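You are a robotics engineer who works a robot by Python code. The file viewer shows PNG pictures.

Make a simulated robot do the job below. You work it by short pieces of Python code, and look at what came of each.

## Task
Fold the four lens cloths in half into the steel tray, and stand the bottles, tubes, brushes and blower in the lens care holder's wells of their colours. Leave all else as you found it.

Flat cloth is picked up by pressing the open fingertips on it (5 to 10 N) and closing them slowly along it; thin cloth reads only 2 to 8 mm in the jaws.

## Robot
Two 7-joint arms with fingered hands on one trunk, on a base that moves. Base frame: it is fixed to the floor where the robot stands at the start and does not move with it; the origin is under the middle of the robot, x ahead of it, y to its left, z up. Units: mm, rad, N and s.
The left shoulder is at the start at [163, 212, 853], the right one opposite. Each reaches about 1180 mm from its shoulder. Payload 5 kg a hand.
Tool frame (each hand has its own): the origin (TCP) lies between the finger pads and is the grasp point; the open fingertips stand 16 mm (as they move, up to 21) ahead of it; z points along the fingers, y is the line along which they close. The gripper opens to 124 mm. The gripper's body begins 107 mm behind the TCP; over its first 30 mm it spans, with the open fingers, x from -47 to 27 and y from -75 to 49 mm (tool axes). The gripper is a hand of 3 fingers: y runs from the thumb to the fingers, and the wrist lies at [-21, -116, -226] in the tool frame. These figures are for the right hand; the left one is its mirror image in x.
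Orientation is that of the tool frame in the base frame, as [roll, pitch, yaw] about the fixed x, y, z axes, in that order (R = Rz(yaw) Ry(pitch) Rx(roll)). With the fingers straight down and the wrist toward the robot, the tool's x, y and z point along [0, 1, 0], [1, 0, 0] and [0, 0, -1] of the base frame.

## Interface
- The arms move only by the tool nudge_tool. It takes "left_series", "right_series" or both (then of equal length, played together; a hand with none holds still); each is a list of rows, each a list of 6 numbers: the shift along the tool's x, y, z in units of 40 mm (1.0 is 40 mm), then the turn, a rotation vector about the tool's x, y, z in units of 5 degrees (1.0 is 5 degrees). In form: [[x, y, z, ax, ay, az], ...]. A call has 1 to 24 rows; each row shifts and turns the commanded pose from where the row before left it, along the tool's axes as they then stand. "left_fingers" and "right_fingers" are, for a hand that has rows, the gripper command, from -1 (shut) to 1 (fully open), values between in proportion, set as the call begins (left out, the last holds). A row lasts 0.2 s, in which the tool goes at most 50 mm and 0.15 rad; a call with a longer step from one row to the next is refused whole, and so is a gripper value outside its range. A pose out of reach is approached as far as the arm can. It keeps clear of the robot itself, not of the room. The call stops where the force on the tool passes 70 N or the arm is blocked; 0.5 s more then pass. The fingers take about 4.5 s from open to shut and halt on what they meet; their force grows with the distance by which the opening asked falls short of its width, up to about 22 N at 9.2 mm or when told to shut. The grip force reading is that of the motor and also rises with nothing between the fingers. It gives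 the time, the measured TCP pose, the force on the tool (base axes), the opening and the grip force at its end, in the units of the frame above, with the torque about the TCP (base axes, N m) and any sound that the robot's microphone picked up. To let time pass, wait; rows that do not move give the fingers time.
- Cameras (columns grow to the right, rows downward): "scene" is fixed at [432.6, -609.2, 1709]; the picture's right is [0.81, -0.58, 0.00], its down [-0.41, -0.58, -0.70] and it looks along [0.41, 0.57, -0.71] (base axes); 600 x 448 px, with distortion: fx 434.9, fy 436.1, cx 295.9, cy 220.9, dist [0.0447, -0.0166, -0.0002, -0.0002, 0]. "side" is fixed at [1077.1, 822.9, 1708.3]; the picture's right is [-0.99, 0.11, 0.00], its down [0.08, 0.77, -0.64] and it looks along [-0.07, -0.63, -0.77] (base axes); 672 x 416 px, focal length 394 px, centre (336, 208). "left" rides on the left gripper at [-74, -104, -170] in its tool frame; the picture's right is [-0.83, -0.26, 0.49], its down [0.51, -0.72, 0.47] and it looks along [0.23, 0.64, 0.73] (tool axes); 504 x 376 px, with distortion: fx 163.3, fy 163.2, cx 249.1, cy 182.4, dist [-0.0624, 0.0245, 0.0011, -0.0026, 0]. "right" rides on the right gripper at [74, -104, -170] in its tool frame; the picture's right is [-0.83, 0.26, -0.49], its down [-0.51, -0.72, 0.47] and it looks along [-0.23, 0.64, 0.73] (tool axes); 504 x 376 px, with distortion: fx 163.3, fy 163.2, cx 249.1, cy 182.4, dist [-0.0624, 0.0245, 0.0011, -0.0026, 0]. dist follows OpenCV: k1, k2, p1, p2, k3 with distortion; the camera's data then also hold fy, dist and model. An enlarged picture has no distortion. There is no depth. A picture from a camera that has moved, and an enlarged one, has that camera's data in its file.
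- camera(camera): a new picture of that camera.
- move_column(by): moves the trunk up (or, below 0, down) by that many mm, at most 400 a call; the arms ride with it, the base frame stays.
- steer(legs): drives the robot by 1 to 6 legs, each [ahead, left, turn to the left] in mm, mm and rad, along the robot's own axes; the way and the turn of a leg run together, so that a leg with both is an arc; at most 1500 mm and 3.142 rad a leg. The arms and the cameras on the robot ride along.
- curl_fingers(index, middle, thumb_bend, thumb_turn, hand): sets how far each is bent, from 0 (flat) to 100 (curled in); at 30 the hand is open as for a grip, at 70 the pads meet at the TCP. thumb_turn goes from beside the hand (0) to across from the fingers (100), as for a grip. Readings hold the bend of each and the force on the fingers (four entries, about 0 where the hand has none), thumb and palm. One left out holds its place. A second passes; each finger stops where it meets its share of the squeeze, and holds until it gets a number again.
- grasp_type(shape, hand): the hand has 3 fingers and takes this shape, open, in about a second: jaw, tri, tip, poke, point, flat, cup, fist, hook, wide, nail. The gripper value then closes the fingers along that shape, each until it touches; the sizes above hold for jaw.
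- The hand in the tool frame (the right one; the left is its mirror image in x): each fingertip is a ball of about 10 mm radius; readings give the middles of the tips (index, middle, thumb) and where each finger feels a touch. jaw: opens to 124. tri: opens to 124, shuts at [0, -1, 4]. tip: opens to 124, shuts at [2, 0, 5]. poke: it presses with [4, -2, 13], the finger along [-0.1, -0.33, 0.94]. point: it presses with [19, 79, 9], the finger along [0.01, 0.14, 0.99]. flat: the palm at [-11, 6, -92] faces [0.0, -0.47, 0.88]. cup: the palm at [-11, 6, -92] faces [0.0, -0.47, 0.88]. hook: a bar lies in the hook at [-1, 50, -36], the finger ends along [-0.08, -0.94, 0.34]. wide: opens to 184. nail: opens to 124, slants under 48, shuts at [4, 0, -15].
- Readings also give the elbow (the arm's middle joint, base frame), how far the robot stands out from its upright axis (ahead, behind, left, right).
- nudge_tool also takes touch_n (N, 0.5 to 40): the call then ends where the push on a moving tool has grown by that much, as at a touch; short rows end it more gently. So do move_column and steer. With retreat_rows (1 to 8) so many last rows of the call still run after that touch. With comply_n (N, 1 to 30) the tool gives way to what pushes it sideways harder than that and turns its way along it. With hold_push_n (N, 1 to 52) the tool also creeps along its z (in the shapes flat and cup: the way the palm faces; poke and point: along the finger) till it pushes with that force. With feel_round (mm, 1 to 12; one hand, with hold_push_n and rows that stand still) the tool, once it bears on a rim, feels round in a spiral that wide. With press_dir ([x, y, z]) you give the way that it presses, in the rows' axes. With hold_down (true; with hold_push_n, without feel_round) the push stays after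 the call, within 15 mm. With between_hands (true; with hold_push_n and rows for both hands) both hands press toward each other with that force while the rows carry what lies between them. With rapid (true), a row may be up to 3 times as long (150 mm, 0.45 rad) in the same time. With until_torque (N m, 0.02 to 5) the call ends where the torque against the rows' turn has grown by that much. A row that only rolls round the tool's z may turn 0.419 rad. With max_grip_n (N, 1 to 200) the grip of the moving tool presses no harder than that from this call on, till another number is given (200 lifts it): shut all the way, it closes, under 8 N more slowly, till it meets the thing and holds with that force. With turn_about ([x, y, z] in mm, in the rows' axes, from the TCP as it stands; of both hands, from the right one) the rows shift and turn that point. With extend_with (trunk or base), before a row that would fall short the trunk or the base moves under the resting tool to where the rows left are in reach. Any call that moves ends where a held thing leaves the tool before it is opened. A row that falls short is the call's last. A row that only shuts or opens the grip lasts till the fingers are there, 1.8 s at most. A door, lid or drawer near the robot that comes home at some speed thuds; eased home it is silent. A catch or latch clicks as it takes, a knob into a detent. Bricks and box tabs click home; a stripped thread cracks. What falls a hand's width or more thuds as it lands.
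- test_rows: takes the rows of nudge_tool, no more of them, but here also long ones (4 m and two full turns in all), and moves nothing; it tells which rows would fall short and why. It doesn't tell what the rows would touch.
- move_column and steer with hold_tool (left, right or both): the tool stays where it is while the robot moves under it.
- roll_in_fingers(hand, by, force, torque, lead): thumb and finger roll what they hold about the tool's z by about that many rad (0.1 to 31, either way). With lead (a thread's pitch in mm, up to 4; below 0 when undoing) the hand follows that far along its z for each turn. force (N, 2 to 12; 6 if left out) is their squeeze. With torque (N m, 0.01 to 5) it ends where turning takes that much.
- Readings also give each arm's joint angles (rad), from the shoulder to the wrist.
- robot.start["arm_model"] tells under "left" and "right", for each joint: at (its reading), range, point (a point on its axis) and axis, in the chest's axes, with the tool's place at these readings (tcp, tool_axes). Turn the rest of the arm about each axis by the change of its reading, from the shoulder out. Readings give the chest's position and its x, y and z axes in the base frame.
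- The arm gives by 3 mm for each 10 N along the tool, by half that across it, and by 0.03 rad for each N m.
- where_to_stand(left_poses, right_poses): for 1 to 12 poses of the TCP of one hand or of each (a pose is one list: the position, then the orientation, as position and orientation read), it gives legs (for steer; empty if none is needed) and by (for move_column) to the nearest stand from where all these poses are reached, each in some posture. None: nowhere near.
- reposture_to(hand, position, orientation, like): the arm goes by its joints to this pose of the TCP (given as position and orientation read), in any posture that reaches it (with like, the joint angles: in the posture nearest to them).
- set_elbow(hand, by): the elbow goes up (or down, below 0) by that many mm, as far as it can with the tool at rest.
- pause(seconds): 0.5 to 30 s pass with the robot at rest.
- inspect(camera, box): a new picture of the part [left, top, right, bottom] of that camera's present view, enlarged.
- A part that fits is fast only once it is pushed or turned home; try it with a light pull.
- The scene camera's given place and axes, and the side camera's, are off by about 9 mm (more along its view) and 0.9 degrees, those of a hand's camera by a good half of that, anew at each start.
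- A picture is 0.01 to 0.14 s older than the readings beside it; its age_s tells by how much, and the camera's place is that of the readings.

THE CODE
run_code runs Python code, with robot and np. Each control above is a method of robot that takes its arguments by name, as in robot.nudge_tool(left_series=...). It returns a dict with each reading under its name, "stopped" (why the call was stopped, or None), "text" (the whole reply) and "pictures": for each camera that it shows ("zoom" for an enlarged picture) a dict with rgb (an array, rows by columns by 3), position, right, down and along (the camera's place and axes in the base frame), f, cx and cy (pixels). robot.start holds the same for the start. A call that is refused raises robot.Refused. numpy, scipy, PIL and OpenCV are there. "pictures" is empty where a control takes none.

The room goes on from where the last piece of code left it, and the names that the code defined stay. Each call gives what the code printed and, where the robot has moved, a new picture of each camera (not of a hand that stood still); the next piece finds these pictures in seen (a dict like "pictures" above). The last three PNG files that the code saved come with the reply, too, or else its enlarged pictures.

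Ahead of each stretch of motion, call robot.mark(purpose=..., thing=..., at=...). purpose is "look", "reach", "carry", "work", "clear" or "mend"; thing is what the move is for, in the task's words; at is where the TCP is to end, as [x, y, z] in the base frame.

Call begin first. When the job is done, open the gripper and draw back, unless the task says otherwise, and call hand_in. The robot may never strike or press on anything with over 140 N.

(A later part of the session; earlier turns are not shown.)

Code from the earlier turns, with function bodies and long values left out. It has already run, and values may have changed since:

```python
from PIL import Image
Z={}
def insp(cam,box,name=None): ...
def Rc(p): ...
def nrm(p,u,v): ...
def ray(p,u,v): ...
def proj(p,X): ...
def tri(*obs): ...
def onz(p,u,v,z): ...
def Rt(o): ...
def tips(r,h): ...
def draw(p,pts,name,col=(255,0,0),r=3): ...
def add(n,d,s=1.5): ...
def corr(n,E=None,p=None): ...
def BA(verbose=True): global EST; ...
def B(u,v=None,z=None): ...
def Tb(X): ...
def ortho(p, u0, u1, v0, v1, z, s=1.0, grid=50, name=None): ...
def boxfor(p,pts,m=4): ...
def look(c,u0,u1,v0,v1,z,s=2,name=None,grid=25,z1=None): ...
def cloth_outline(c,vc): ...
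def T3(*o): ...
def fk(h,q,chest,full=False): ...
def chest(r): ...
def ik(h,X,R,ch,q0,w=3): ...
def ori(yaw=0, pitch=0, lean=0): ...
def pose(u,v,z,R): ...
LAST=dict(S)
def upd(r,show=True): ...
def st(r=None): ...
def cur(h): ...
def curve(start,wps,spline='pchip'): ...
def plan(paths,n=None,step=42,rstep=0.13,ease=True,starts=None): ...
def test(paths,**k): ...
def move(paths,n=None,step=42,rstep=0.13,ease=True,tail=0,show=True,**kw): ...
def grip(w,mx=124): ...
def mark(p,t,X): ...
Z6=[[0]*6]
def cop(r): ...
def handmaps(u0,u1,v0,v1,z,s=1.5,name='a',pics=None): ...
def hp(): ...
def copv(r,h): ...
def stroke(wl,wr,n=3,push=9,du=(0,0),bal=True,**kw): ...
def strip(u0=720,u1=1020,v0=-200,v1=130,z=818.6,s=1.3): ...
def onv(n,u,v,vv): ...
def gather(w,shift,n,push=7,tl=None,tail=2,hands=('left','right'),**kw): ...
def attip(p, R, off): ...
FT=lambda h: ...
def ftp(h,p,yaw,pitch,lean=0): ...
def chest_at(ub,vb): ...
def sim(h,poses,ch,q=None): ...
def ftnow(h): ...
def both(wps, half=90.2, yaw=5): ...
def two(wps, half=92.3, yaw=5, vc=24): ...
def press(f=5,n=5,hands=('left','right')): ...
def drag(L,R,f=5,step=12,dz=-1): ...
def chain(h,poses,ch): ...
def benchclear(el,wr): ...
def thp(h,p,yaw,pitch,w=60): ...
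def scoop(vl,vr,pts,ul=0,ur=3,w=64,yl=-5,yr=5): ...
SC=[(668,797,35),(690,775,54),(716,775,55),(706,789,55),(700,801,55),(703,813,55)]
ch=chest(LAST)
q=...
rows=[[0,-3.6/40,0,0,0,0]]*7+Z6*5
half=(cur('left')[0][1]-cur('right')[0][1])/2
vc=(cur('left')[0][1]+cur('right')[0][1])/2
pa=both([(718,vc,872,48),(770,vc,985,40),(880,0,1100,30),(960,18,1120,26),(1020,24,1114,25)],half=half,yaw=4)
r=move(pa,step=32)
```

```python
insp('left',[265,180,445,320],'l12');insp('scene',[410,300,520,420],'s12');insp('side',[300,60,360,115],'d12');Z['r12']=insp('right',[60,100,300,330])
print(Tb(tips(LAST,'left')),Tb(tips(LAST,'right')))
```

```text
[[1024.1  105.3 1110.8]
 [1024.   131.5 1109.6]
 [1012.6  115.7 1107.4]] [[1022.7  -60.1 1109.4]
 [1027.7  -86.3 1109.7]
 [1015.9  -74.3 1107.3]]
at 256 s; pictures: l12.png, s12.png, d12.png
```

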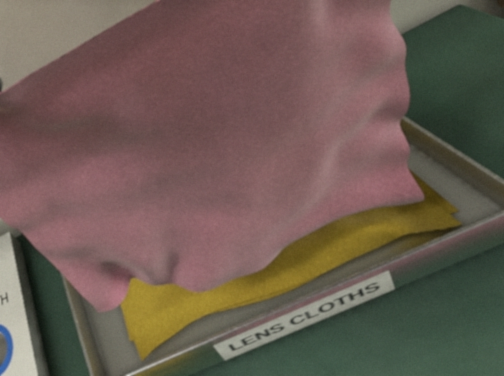

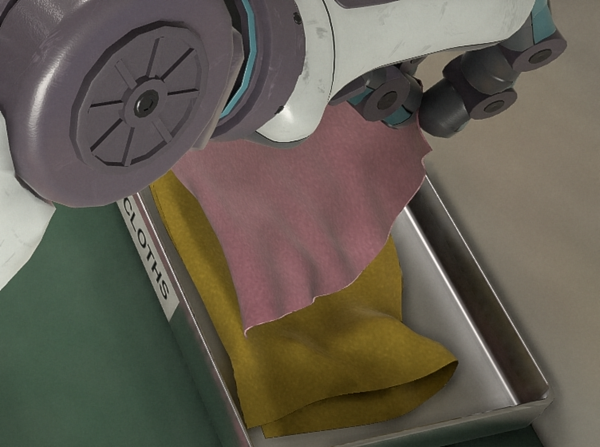

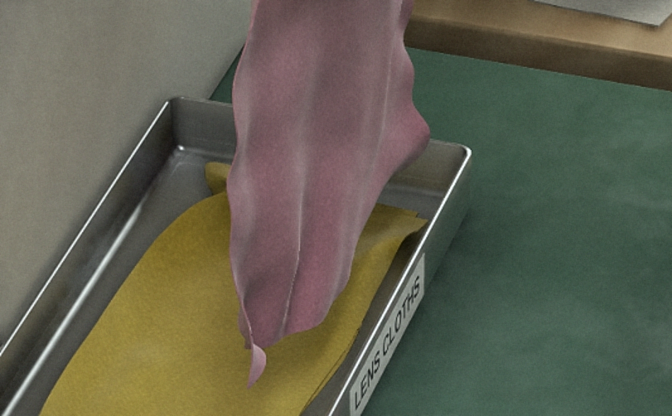

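```python
print('BR',T3(('l12',424,199),('r12',250,328)),T3(('s12',245,333),('r12',250,328)),T3(('s12',245,333),('d12',429,135)))
print('BL',T3(('l12',100,311),('r12',74,221)),T3(('d12',248,390),('r12',74,221)))
print('mid',T3(('l12',270,265),('r12',185,290)))
for vv in(-95,-100,-105): print([onv('s12',u,v,vv).round() for u,v in((245,333),(315,298),(387,232),(425,175),(431,150))])
handmaps(950,1200,-160,220,880,1.8,'c',hp());insp('scene',[440,330,510,400],'a');
```

```text
BR (array([1021.9,  -77.9,  855.5]), [0.5, 0.5]) (array([1014.3,  -73.5,  880.8]), [4.3, 4.3]) (array([1016.4,  -75. ,  887.4]), [0.4, 0.4])
BL (array([1045.7,  156.2,  851.7]), [0.1, 0.1]) (array([1033.5,  143.4,  881.4]), [3.2, 3.2])
mid (array([1084.5,   17.6,  734.6]), [2.6, 2.6])
[array([991., -95., 943.]), array([1019.,  -95.,  968.]), array([1036.,  -95., 1026.]), array([1036.,  -95., 1076.]), array([1030.,  -95., 1098.])]
[array([ 985., -100.,  957.]), array([1013., -100.,  981.]), array([1029., -100., 1038.]), array([1029., -100., 1087.]), array([1023., -100., 1110.])]
[array([ 978., -105.,  971.]), array([1006., -105.,  995.]), array([1022., -105., 1051.]), array([1022., -105., 1099.]), array([1016., -105., 1121.])]
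at 256 s; pictures: c.png, a.png
```

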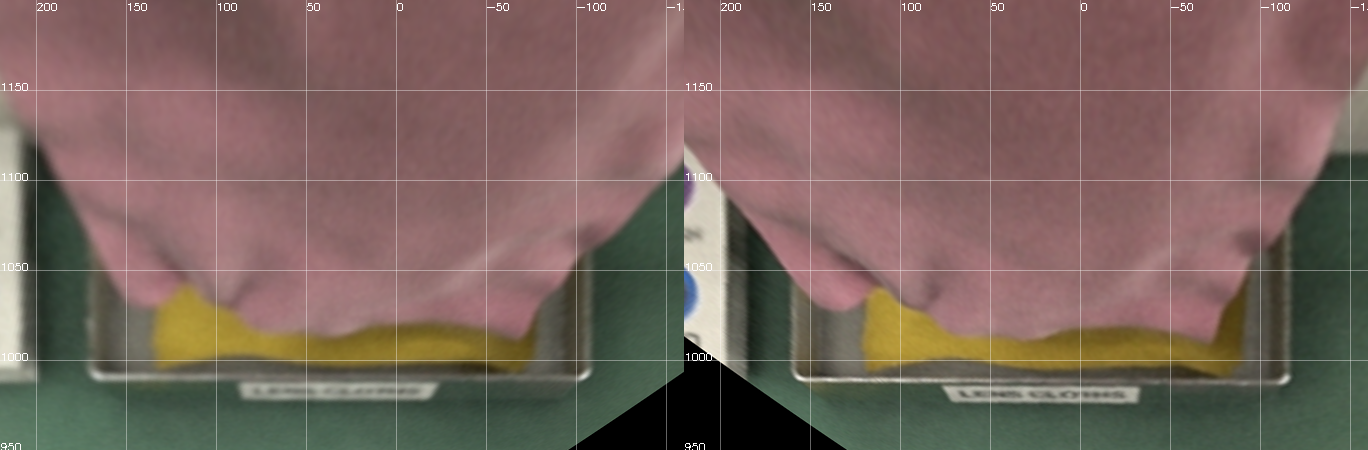

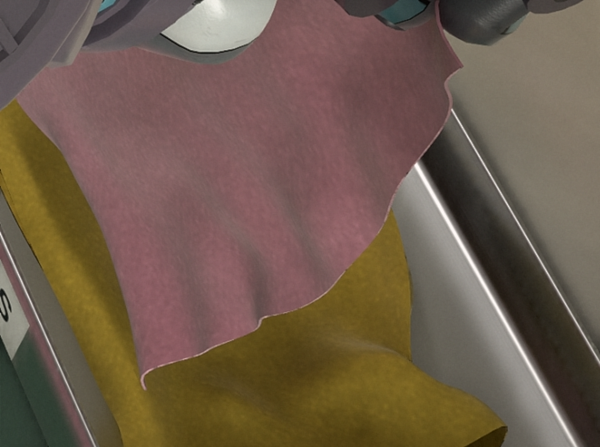

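```python
mark('work','pink lens cloth',(1062,22,855))
r=move(two([(1017,1028,1085,25),(1020,1029,1056,25),(1052,1058,1041,25),(1092,1096,1000,28),(1134,1135,950,33)],half=half-0.5,yaw=4,vc=20),step=15)
handmaps(950,1200,-160,220,826,1.8,'c',hp());insp('side',[270,60,370,150],'a');insp('scene',[380,270,550,440],'b');
```

```text
["left joints allow a turn about the tool's z of: [0.524, -0.349]", "right joints allow a turn about the tool's z of: [1.745, 0.0]"]
l [1134.   114.1  949.6] rot [ -0.2 -32.7  -3.9] w 0.0 g 21.7 F [-1.1 -1.9  0.4] ff [0.0, 0.0, 0.0, 0.0, 0.1, 0.1] elb [ 566.  423. 1068.] q [2.22, -0.13, -1.54, 0.62, 0.53, -0.76, 1.14]
r [1135.1  -73.6  950.7] rot [  0.1 -33.2   3.7] w 0.0 g 21.6 F [ 0.1 -0.2 -0.1] ff [0.0, 0.1, 0.1, 0.0, 0.0, 0.0] elb [ 485. -192. 1023.] q [2.08, 0.72, -1.24, 1.01, 0.96, -0.52, 0.41]
t 259.8 base [ -4.8 304.9] -0.413 chest [  82.6  304.1 1078.3]
at 260 s; pictures: scene, right, left, side, c.png, a.png, b.png
```

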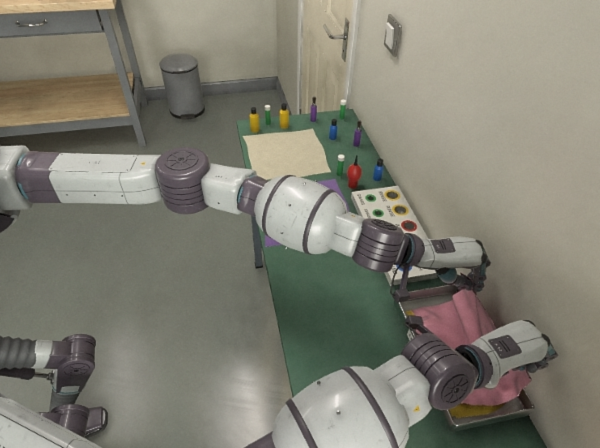

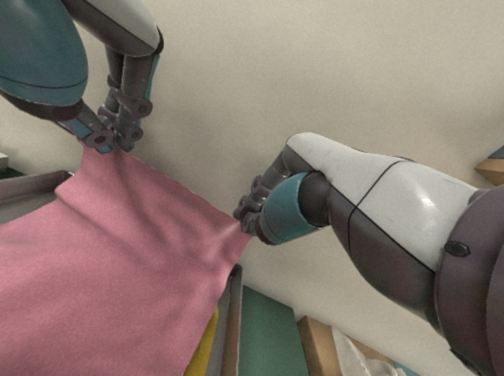

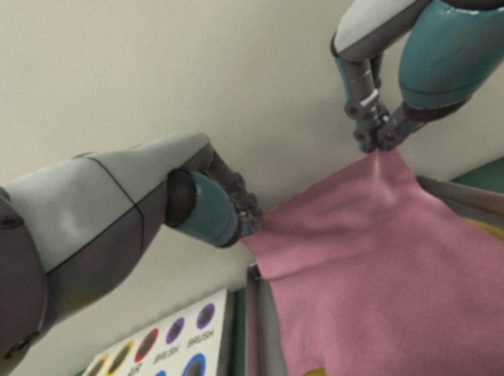

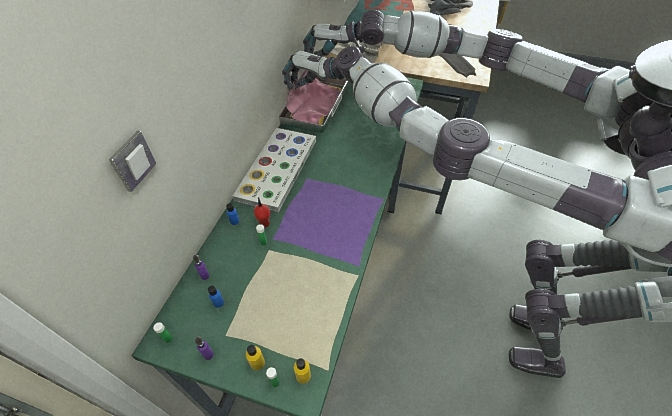

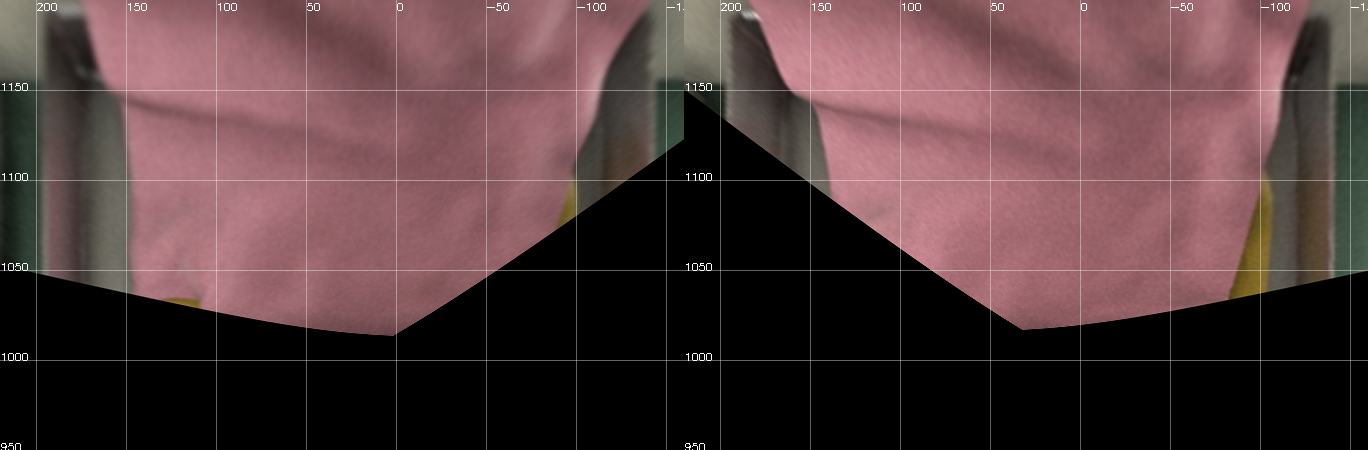

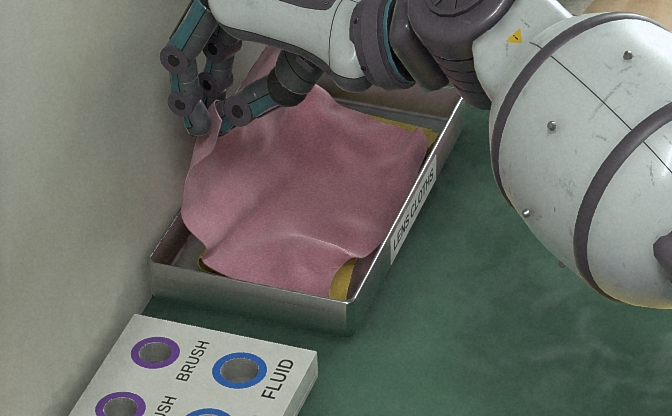

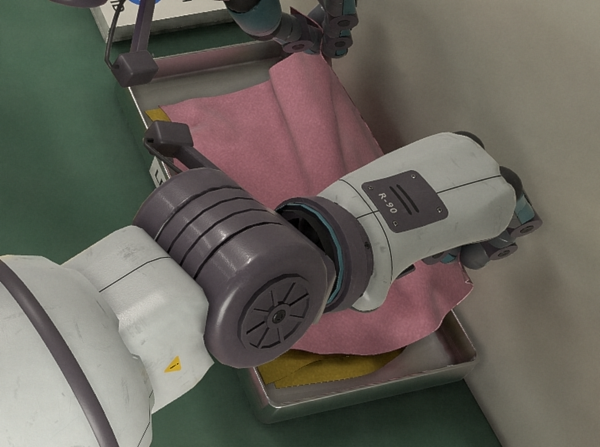

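```python
p,a=look('d',980,1190,-150,200,827,2.2,name='c')
r=move(two([(1130,1131,934,33),(1100,1100,900,28),(1077,1077,875,22),(1059,1059,856,17)],half=half-0.5,yaw=4,vc=21),step=15)
insp('side',[270,60,370,150],'a');insp('scene',[380,270,550,440],'b');
```

```text
["left joints allow a turn about the tool's z of: [1.047, -0.698]", "right joints allow a turn about the tool's z of: [1.396, -1.047]"]
l [1059.5  114.8  856.3] rot [ -0.  -17.5  -4. ] w 0.0 g 22.2 F [-0.4 -1.   0.2] ff [0.1, 0.1, 0.0, 0.1, 0.0, 0.1] elb [ 572.  463. 1043.] q [2.17, -0.05, -1.54, 0.84, 0.72, -0.96, 1.07]
r [1058.7  -72.4  856.2] rot [  0.1 -17.    4. ] w 0.0 g 22.4 F [0.  0.2 0.3] ff [0.0, 0.0, 0.0, 0.0, 0.0, 0.1] elb [ 458. -223. 1008.] q [2.03, 0.8, -1.28, 1.16, 1.06, -0.76, 0.41]
t 262.6 base [ -4.9 304.9] -0.413 chest [  82.3  304.2 1078.8]
at 263 s; pictures: scene, right, left, side, c.png, a.png, b.png
```

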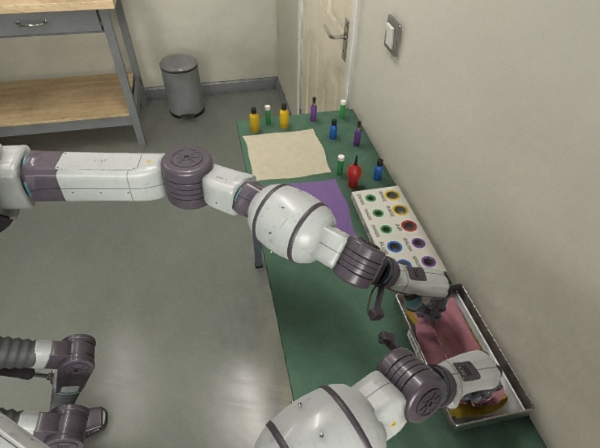

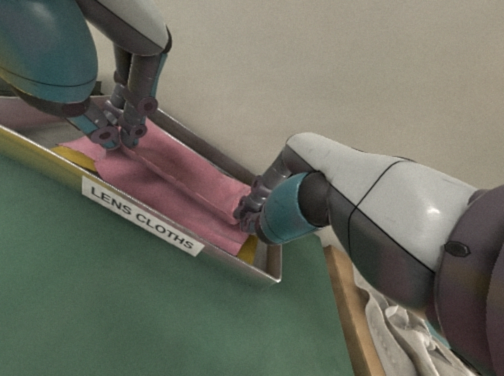

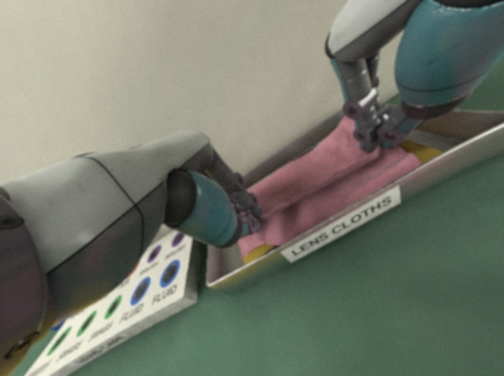

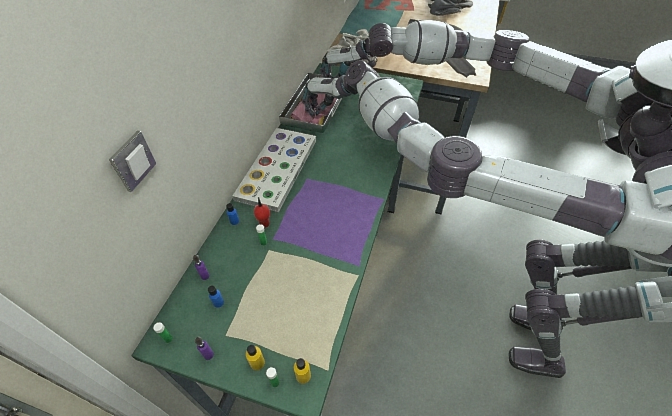

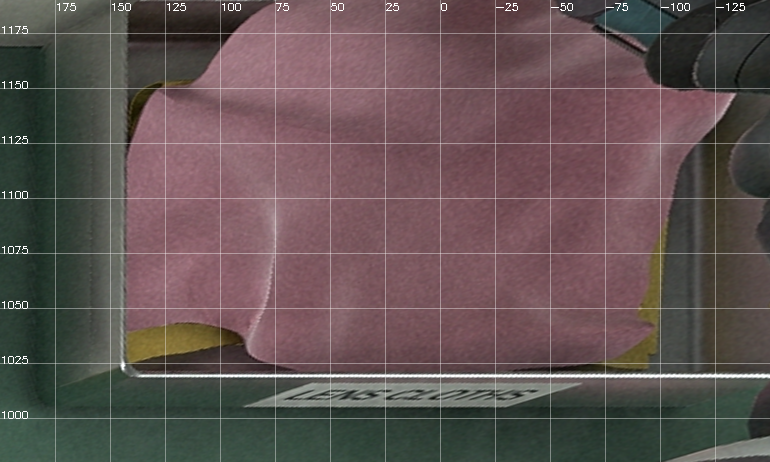

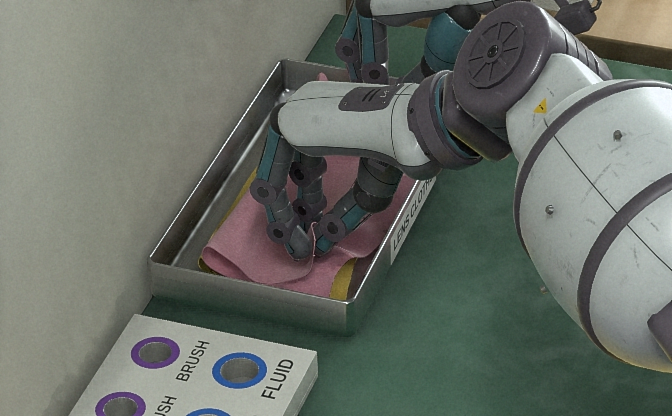

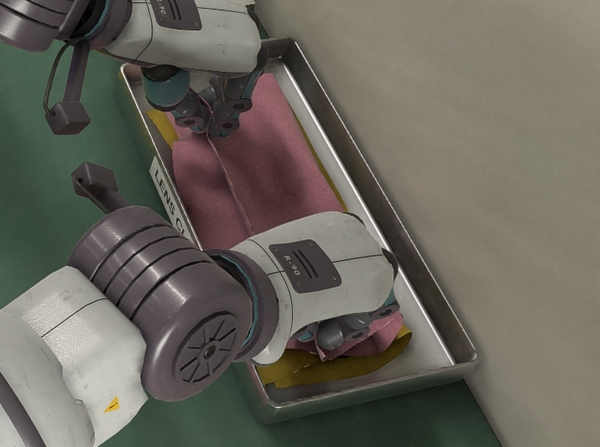

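```python
mark('clear','pink lens cloth',(930,120,950))
r=upd(robot.nudge_tool(left_series=Z6*4,right_series=Z6*4,left_fingers=grip(18),right_fingers=grip(18)),False)
r=move(two([(1047,1047,863,15),(1026,1026,877,12),(995,995,907,8)],half=half-0.5,yaw=4,vc=21),step=13,show=False)
r=move({'left':[((900,260,945),ori(-5,0,0))],'right':[((900,70,945),ori(5,0,0))]},left_fingers=grip(60),right_fingers=grip(60))
insp('side',[270,60,370,150],'a');insp('scene',[380,270,550,440],'b');
p,a=look('d',980,1190,-150,200,830,2.2);p,b=look('s',980,1190,-150,200,830,2.2);Image.fromarray(np.hstack([a,b])).save('c.png')
```

```text
["left joints allow a turn about the tool's z of: [2.094, -1.92]", "right joints allow a turn about the tool's z of: [2.618, -2.094]"]
l [900.3 259.4 945.1] rot [ 0.3 -0.2 -5.2] w 58.0 g 0.0 F [-0.2  0.2 -0.3] ff [0.0, 0.0, 0.1, 0.0, 0.0, 0.1] elb [ 554.  660. 1093.] q [2.27, 0.37, -1.42, 1.46, 1.05, -1.39, 1.0]
r [900.   70.1 944.4] rot [0.  0.2 5.3] w 59.9 g 0.1 F [-0.2  0.  -0.1] ff [0.0, 0.0, 0.0, 0.0, 0.1, 0.0] elb [ 453. -234. 1068.] q [2.2, 0.83, -1.32, 1.59, 1.16, -1.3, 0.68]
t 268.0 base [ -4.8 304.9] -0.413 chest [  83.1  304.  1077.4]
at 268 s; pictures: scene, right, left, side, a.png, b.png, c.png
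```

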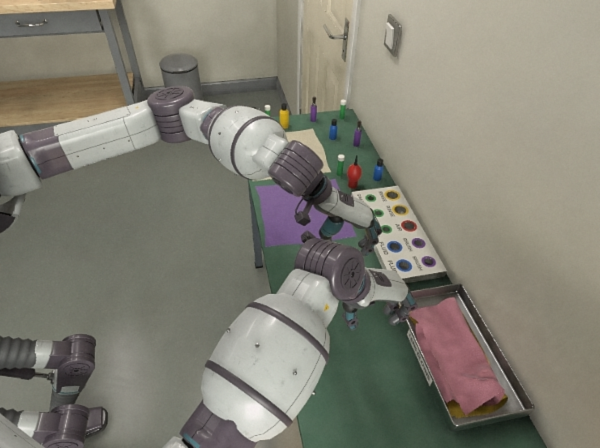

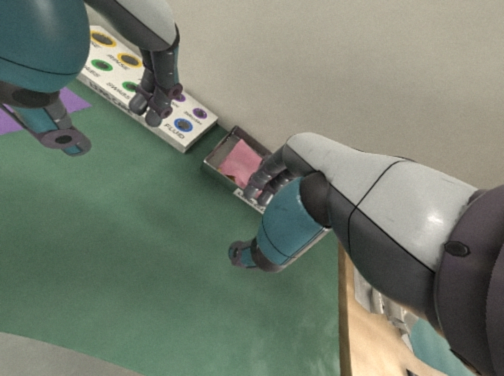

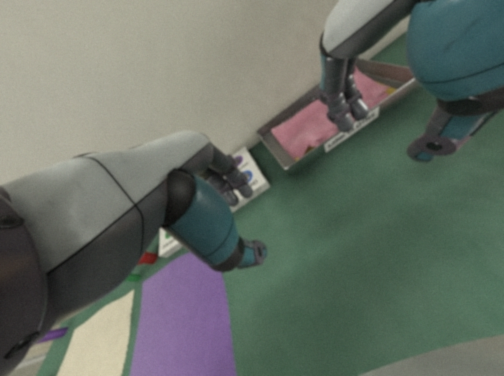

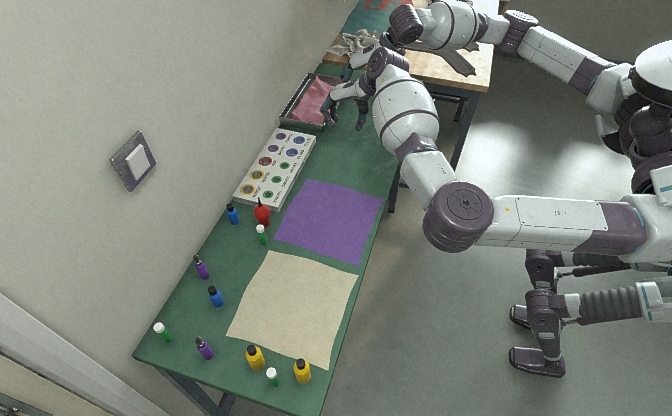

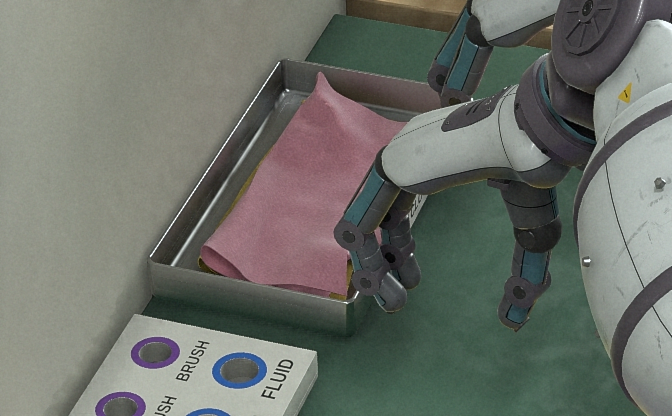

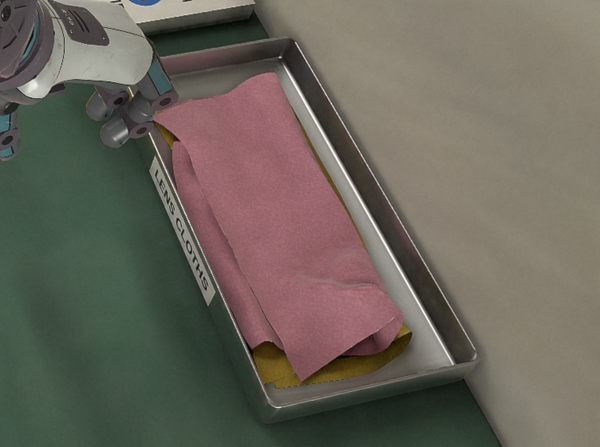

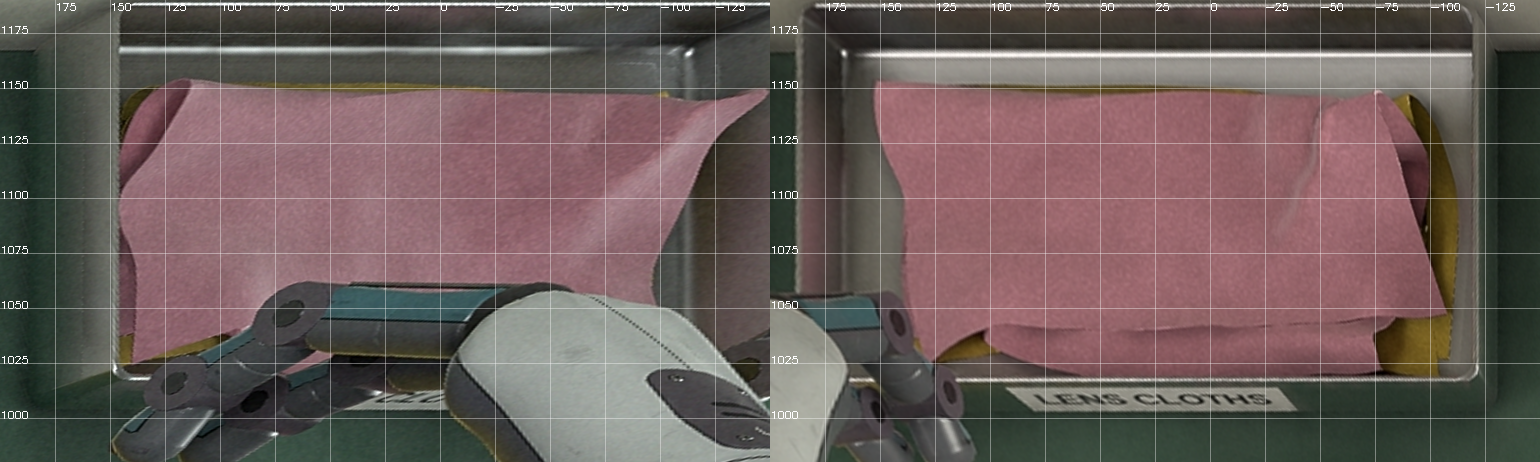

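```python
mark('work','pink lens cloth',(1008,-42,850))
def ftp2(h,p,yaw,pitch,w):
    R=ori(yaw,pitch,0);return (attip(p,R,(4 if h=='left' else -4,w/2+10,5)),R)
r=move({'right':[ftp2('right',(1060,-30,915),4,-5,76),ftp2('right',(1076,-48,880),4,-5,76),ftp2('right',(1076,-48,850),4,-5,76)]},right_fingers=grip(76),step=30,tail=2,show=False)
print(ftnow('right'),Tb(r['right_wrist_force']));F0=Tb(r['right_wrist_force'])
for k in range(6):
    r=move({'right':[(cur('right')[0]-[0,0,3],)]},n=1,tail=2,show=False);F=Tb(r['right_wrist_force'])-F0;print(ftnow('right'),F)
    if F[2]>0.6: break
insp('scene',[400,320,530,430],'b');insp('left',[300,50,440,160],'a');
```

```text
[1074.5  -47.7  851. ] [-0.1 -0.   0.2]
[1074.6  -47.8  848. ] [ 0.1 -0.2  0.1]
[1074.5  -47.7  844.9] [0.  0.  0.4]
[1074.3  -47.6  841.9] [-0.3  0.1  0.2]
[1074.1  -47.8  838.9] [-0.2  0.1  0.1]
[1074.3  -47.7  836. ] [ 0.1 -0.   0. ]
[1074.3  -47.9  835. ] [-0.  -0.2  2.6]
at 275 s; pictures: scene, right, side, b.png, a.png
```

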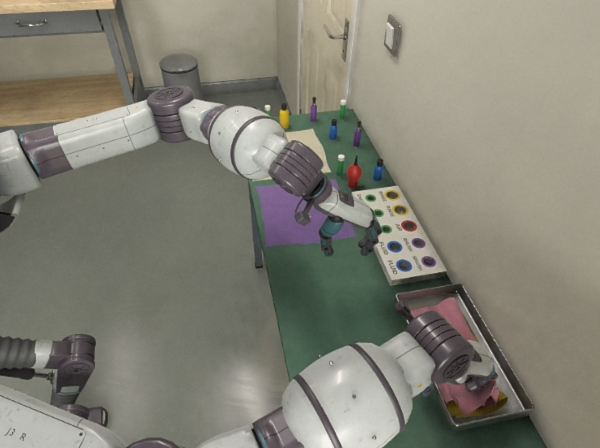

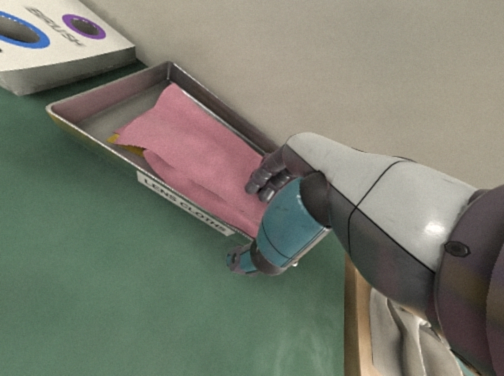

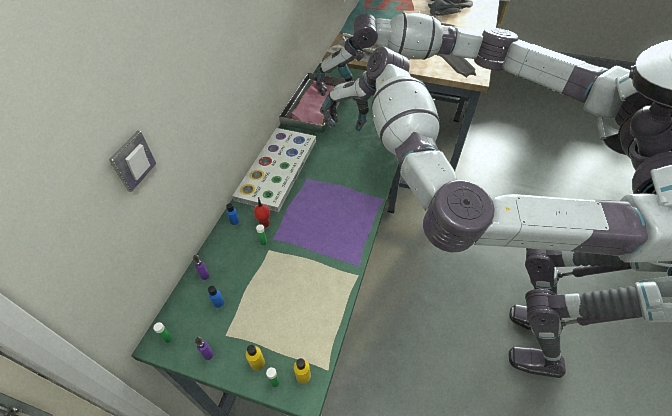

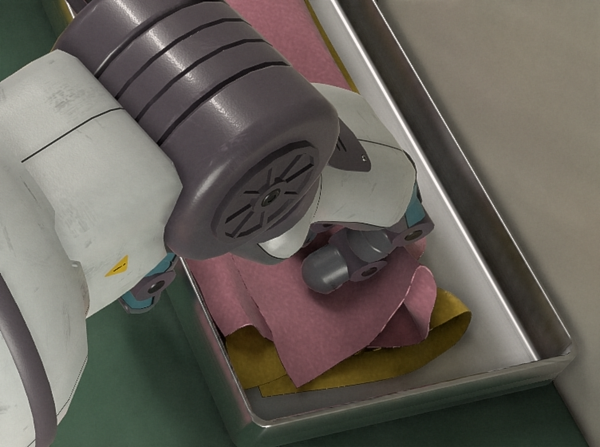

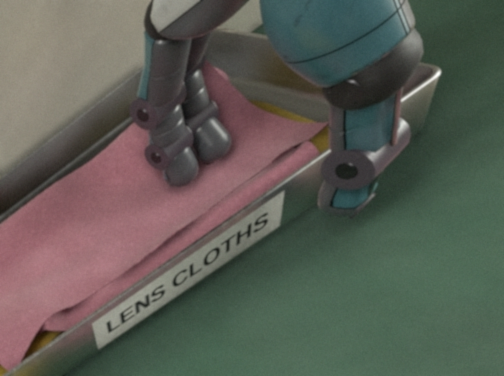

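```python
X=cur('right')[0]
r=move({'right':[(X+[-1,0,3.2],),(X+[-19,4,3.2],)]},n=6,tail=1,show=False);print(ftnow('right'),Tb(r['right_wrist_force'])-F0)
insp('scene',[400,320,530,430],'b');insp('left',[300,50,440,160],'a');
```

```text
[1056.9  -44.   835.9] [-0.1 -0.3  0.2]
at 276 s; pictures: scene, right, side, b.png, a.png
```

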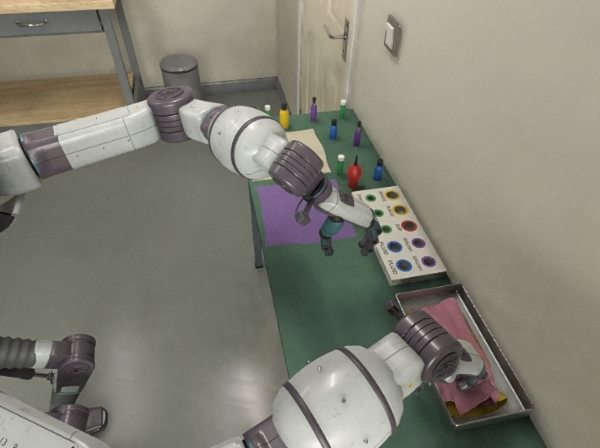

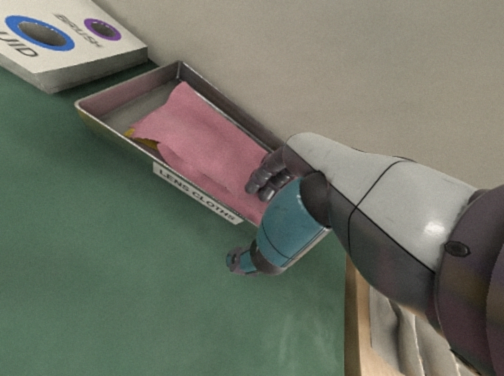

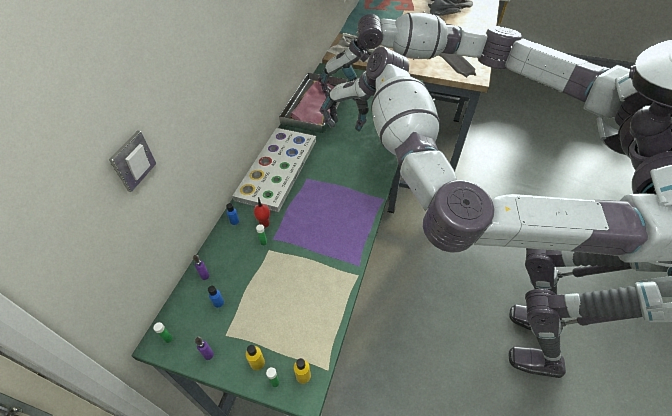

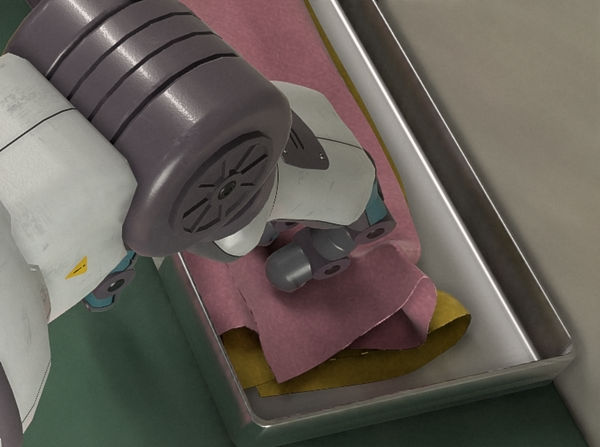

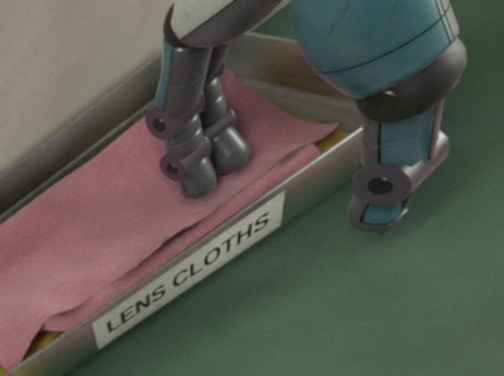

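```python
X=cur('right')[0]
r=move({'right':[(X+[4,0,9],),(X+[20,-9,9],),(X+[22,-10,0],)]},n=4,show=False)
X=cur('right')[0]
r=move({'right':[(X+[-24,10,-0.3],)]},n=6,show=False);print(ftnow('right'),Tb(r['right_wrist_force'])-F0)
mark('reach','purple lens cloth',(748,528,838))
X=cur('right')[0]
r=move({'right':[(X+[0,0,45],),((900,120,930),ori(5,-4,0)),ftp('right',(795,432,880),5,-4)],'left':[((880,300,945),),((830,430,925),ori(-5,-4,0)),ftp('left',(795,626,880),-5,-4)]},right_fingers=grip(60))
insp('side',[270,60,370,150],'a');insp('scene',[380,270,550,440],'b');
p,a=look('d',980,1190,-150,200,832,2.2);p,b=look('s',980,1190,-150,200,832,2.2)
pl=corr('l',p=r['pictures']['left']);pr=corr('r',p=r['pictures']['right'])
Image.fromarray(np.vstack([np.hstack([a,b]),np.hstack([ortho(pl,690,900,350,700,818.6,2.2),ortho(pr,690,900,350,700,818.6,2.2)])])).save('c.png')
```

```text
[1054.7  -44.9  834.9] [-0.2 -0.1  0. ]
["left joints allow a turn about the tool's z of: [3.491, -2.443]", "right joints allow a turn about the tool's z of: [2.269, -3.84]"]
l [754.3 624.2 887. ] rot [ 0.   4.2 -4.8] w 58.0 g 0.1 F [-0.2  0.8 -0.3] ff [0.1, 0.0, 0.0, 0.0, 0.0, 0.0] elb [ 323.  938. 1057.] q [2.14, 1.14, -1.36, 1.94, 1.22, -1.28, 0.73]
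r [755.5 432.8 888.9] rot [0.1 4.  4.9] w 59.9 g 0.0 F [-0.1 -0.4  0.2] ff [0.0, 0.1, 0.1, 0.0, 0.1, 0.1] elb [ 566.  -26. 1061.] q [2.19, 0.34, -1.42, 1.77, 1.01, -1.57, 1.32]
t 283.2 base [ -4.8 304.9] -0.413 chest [  82.7  304.2 1079.5]
Traceback (most recent call last):
  File "code89", line 11, in <module>
    pl=corr('l',p=r['pictures']['left']);pr=corr('r',p=r['pictures']['right'])
                  ~~~~~~~~~~~~~^^^^^^^^
KeyError: 'left'
at 283 s; pictures: scene, right, left, side, a.png, b.png
```

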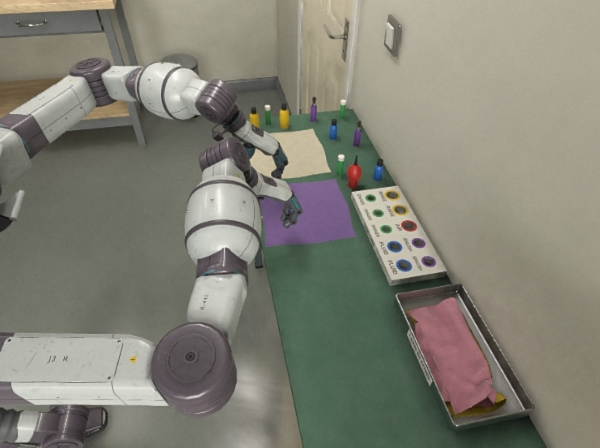

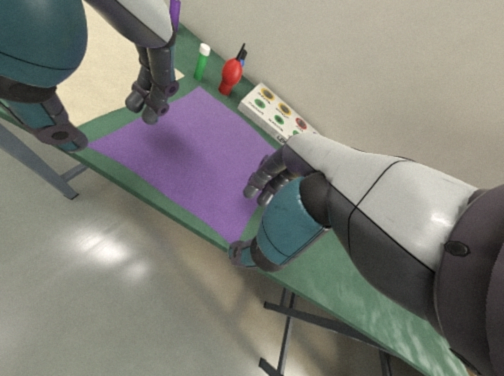

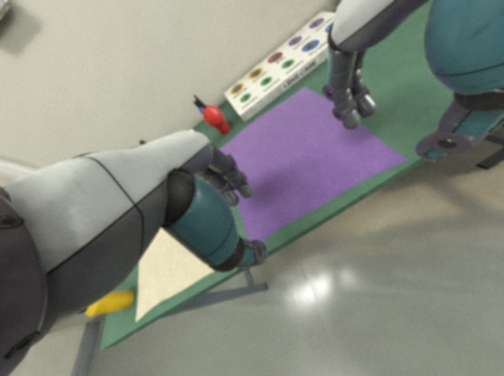

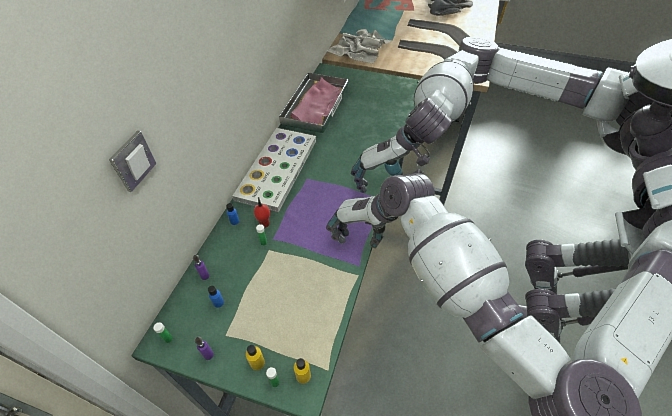

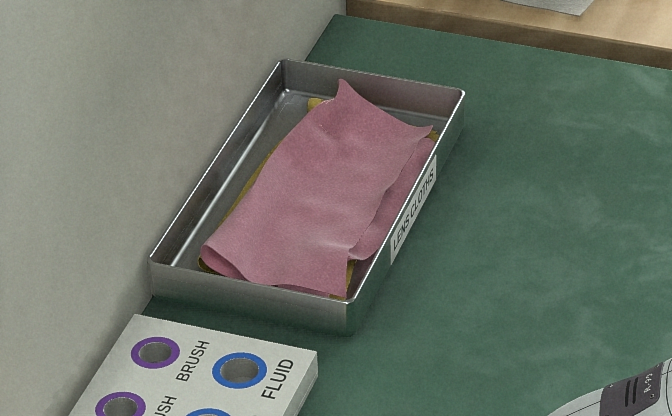

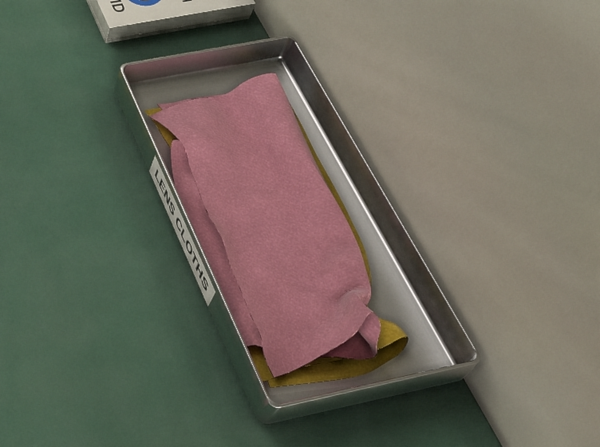

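```python
Z['d13']=insp('side',[270,60,370,150]);Z['s13']=insp('scene',[380,270,550,440])
print('top R',T3(('d13',433,126),('s13',273,377)),'fold R',T3(('d13',339,79),('s13',372,311)),'top L',T3(('d13',347,295),('s13',152,116)))
pl=corr('l',p=seen['left']);pr=corr('r',p=seen['right'])
Image.fromarray(np.vstack([np.hstack([a,b]),np.hstack([ortho(pl,690,900,350,700,818.6,2.2),ortho(pr,690,900,350,700,818.6,2.2)])])).save('c.png')
```

```text
top R (array([1029.2, -100.1,  828.9]), [0.1, 0.1]) fold R (array([1105.9,  -82.7,  869.3]), [0.7, 0.7]) top L (array([1027.8,  132.9,  825. ]), [0.8, 0.8])
at 283 s; pictures: c.png
```

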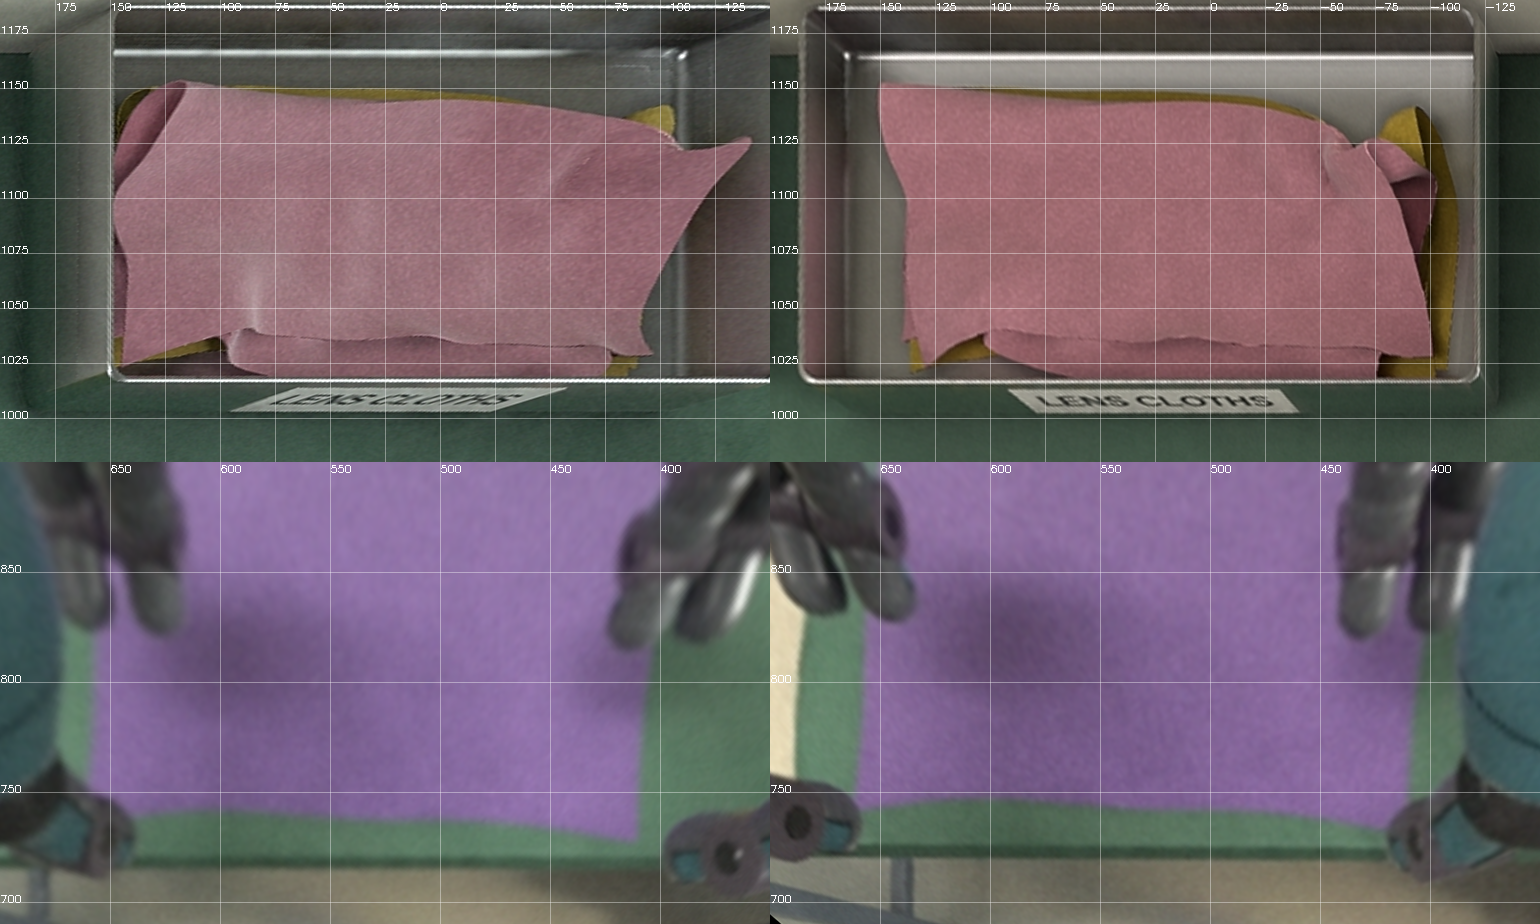

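```python
mark('work','pink lens cloth',(1112,-84,841))
r=move({'right':[((900,200,935),ori(5,2,0)),((1080,-55,915),ori(8,4,0)),((1096,-74,888),)]},right_fingers=grip(8),show=False)
r=move({'right':[((1104,-78,862),),((1110,-82,842),),((1114,-88,841),)]},step=10,tail=2)
r=move({'right':[((1113,-87,865),),((1070,-40,915),)]},step=22,show=False)
Z['d13']=insp('side',[270,60,370,150],'a');Z['s13']=insp('scene',[380,270,550,440],'b');insp('right',[130,90,300,260],'c');
```

```text
["right joints allow a turn about the tool's z of: [1.047, 0.0]"]
l [753.1 624.9 887.8] rot [ 0.   4.2 -4.8] w 58.0 g 0.0 F [-0.4  0.6 -0.4] ff [0.2, 0.0, 0.0, 0.1, 0.0, 0.0] elb [ 324.  939. 1055.] q [2.14, 1.14, -1.35, 1.94, 1.22, -1.28, 0.73]
r [1113.5  -86.3  842.2] rot [-0.2 -4.4  8.4] w 6.7 g 0.1 F [-9.9  3.8  1.1] ff [0.0, 9.4, 0.0, 0.0, 0.1, 0.1] elb [ 546.  -86. 1037.] q [2.13, 0.46, -1.19, 0.46, 1.36, -0.93, -0.2]
t 289.6 base [ -4.9 304.9] -0.413 chest [  81.8  304.5 1077.6]
at 291 s; pictures: scene, right, side, a.png, b.png, c.png
```

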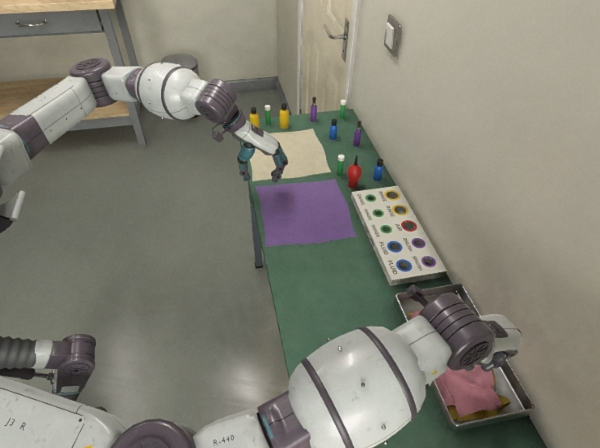

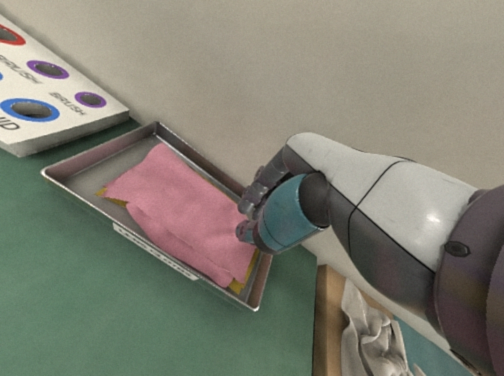

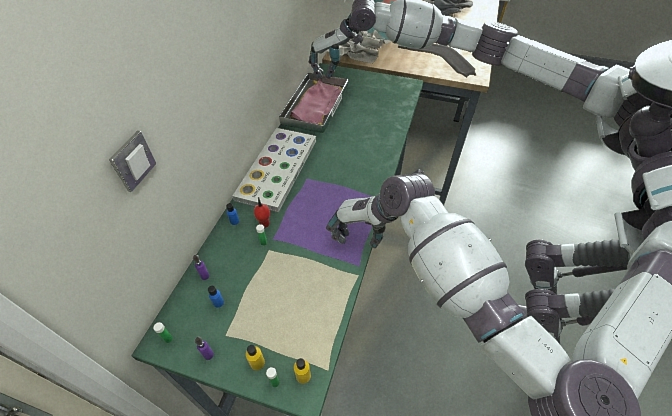

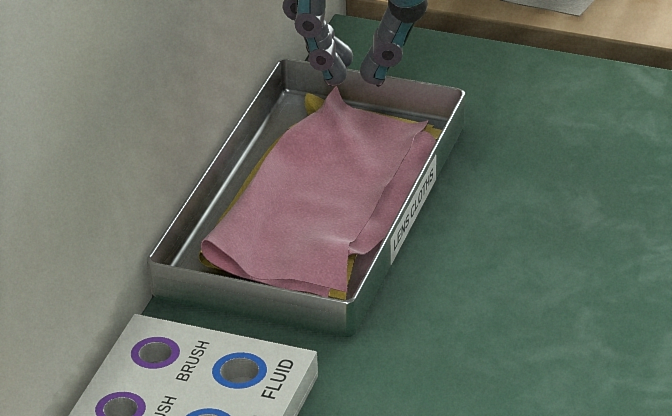

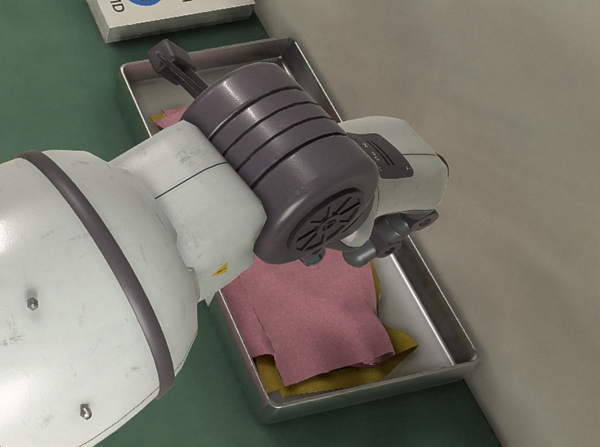

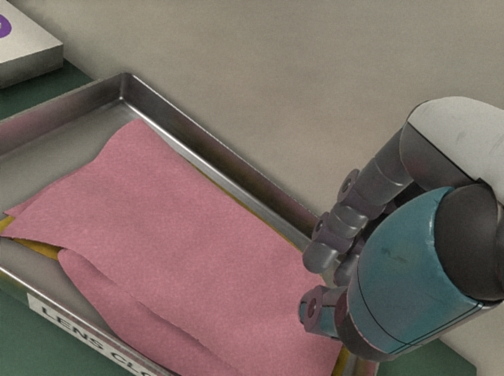

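```python
print('fold R',T3(('d13',335,87),('s13',394,354)),'top R',T3(('d13',427,121),('s13',284,386)))
mark('reach','purple lens cloth',(750,533,838))
pa={'right':[((930,200,930),ori(5,-2,0)),ftp('right',(800,425,875),4,-4),ftp('right',(788,435,833),4,-4)],'left':[ftp('left',(795,628,878),-6,-4),ftp('left',(795,630,865),-6,-4),ftp('left',(795,630,831),-6,-4)]}
r=move(pa,right_fingers=grip(60),left_fingers=grip(60),show=False)
press(n=4)
mark('work','purple lens cloth',(700,533,836))
drag((741,630,-6),(740,435,4),step=11)
handmaps(660,1000,370,700,818.6,2,'c',hp())
```

```text
fold R (array([1118.8, -107.4,  844.6]), [0.8, 0.8]) top R (array([1035.9, -107.3,  827.5]), [1.0, 1.0])
l [795.3 629.5 827.9] [ 44. -26.   4.] [1.5, 0.0, 0.0, 0.0, 0.0, 0.1]
r [786.1 436.3 830. ] [35. -8.  4.] [1.6, 0.1, 0.1, 0.1, 0.0, 0.0]
l [740.7 630.4 828.7] [ 56. -42.   5.] [1.0, 0.0, 0.1, 0.0, 0.0, 0.0]
r [741.6 435.4 831.1] [27. 14.  4.] [2.9, 0.1, 0.0, 0.0, 0.0, 0.0]
at 299 s; pictures: scene, right, left, side, c.png
```

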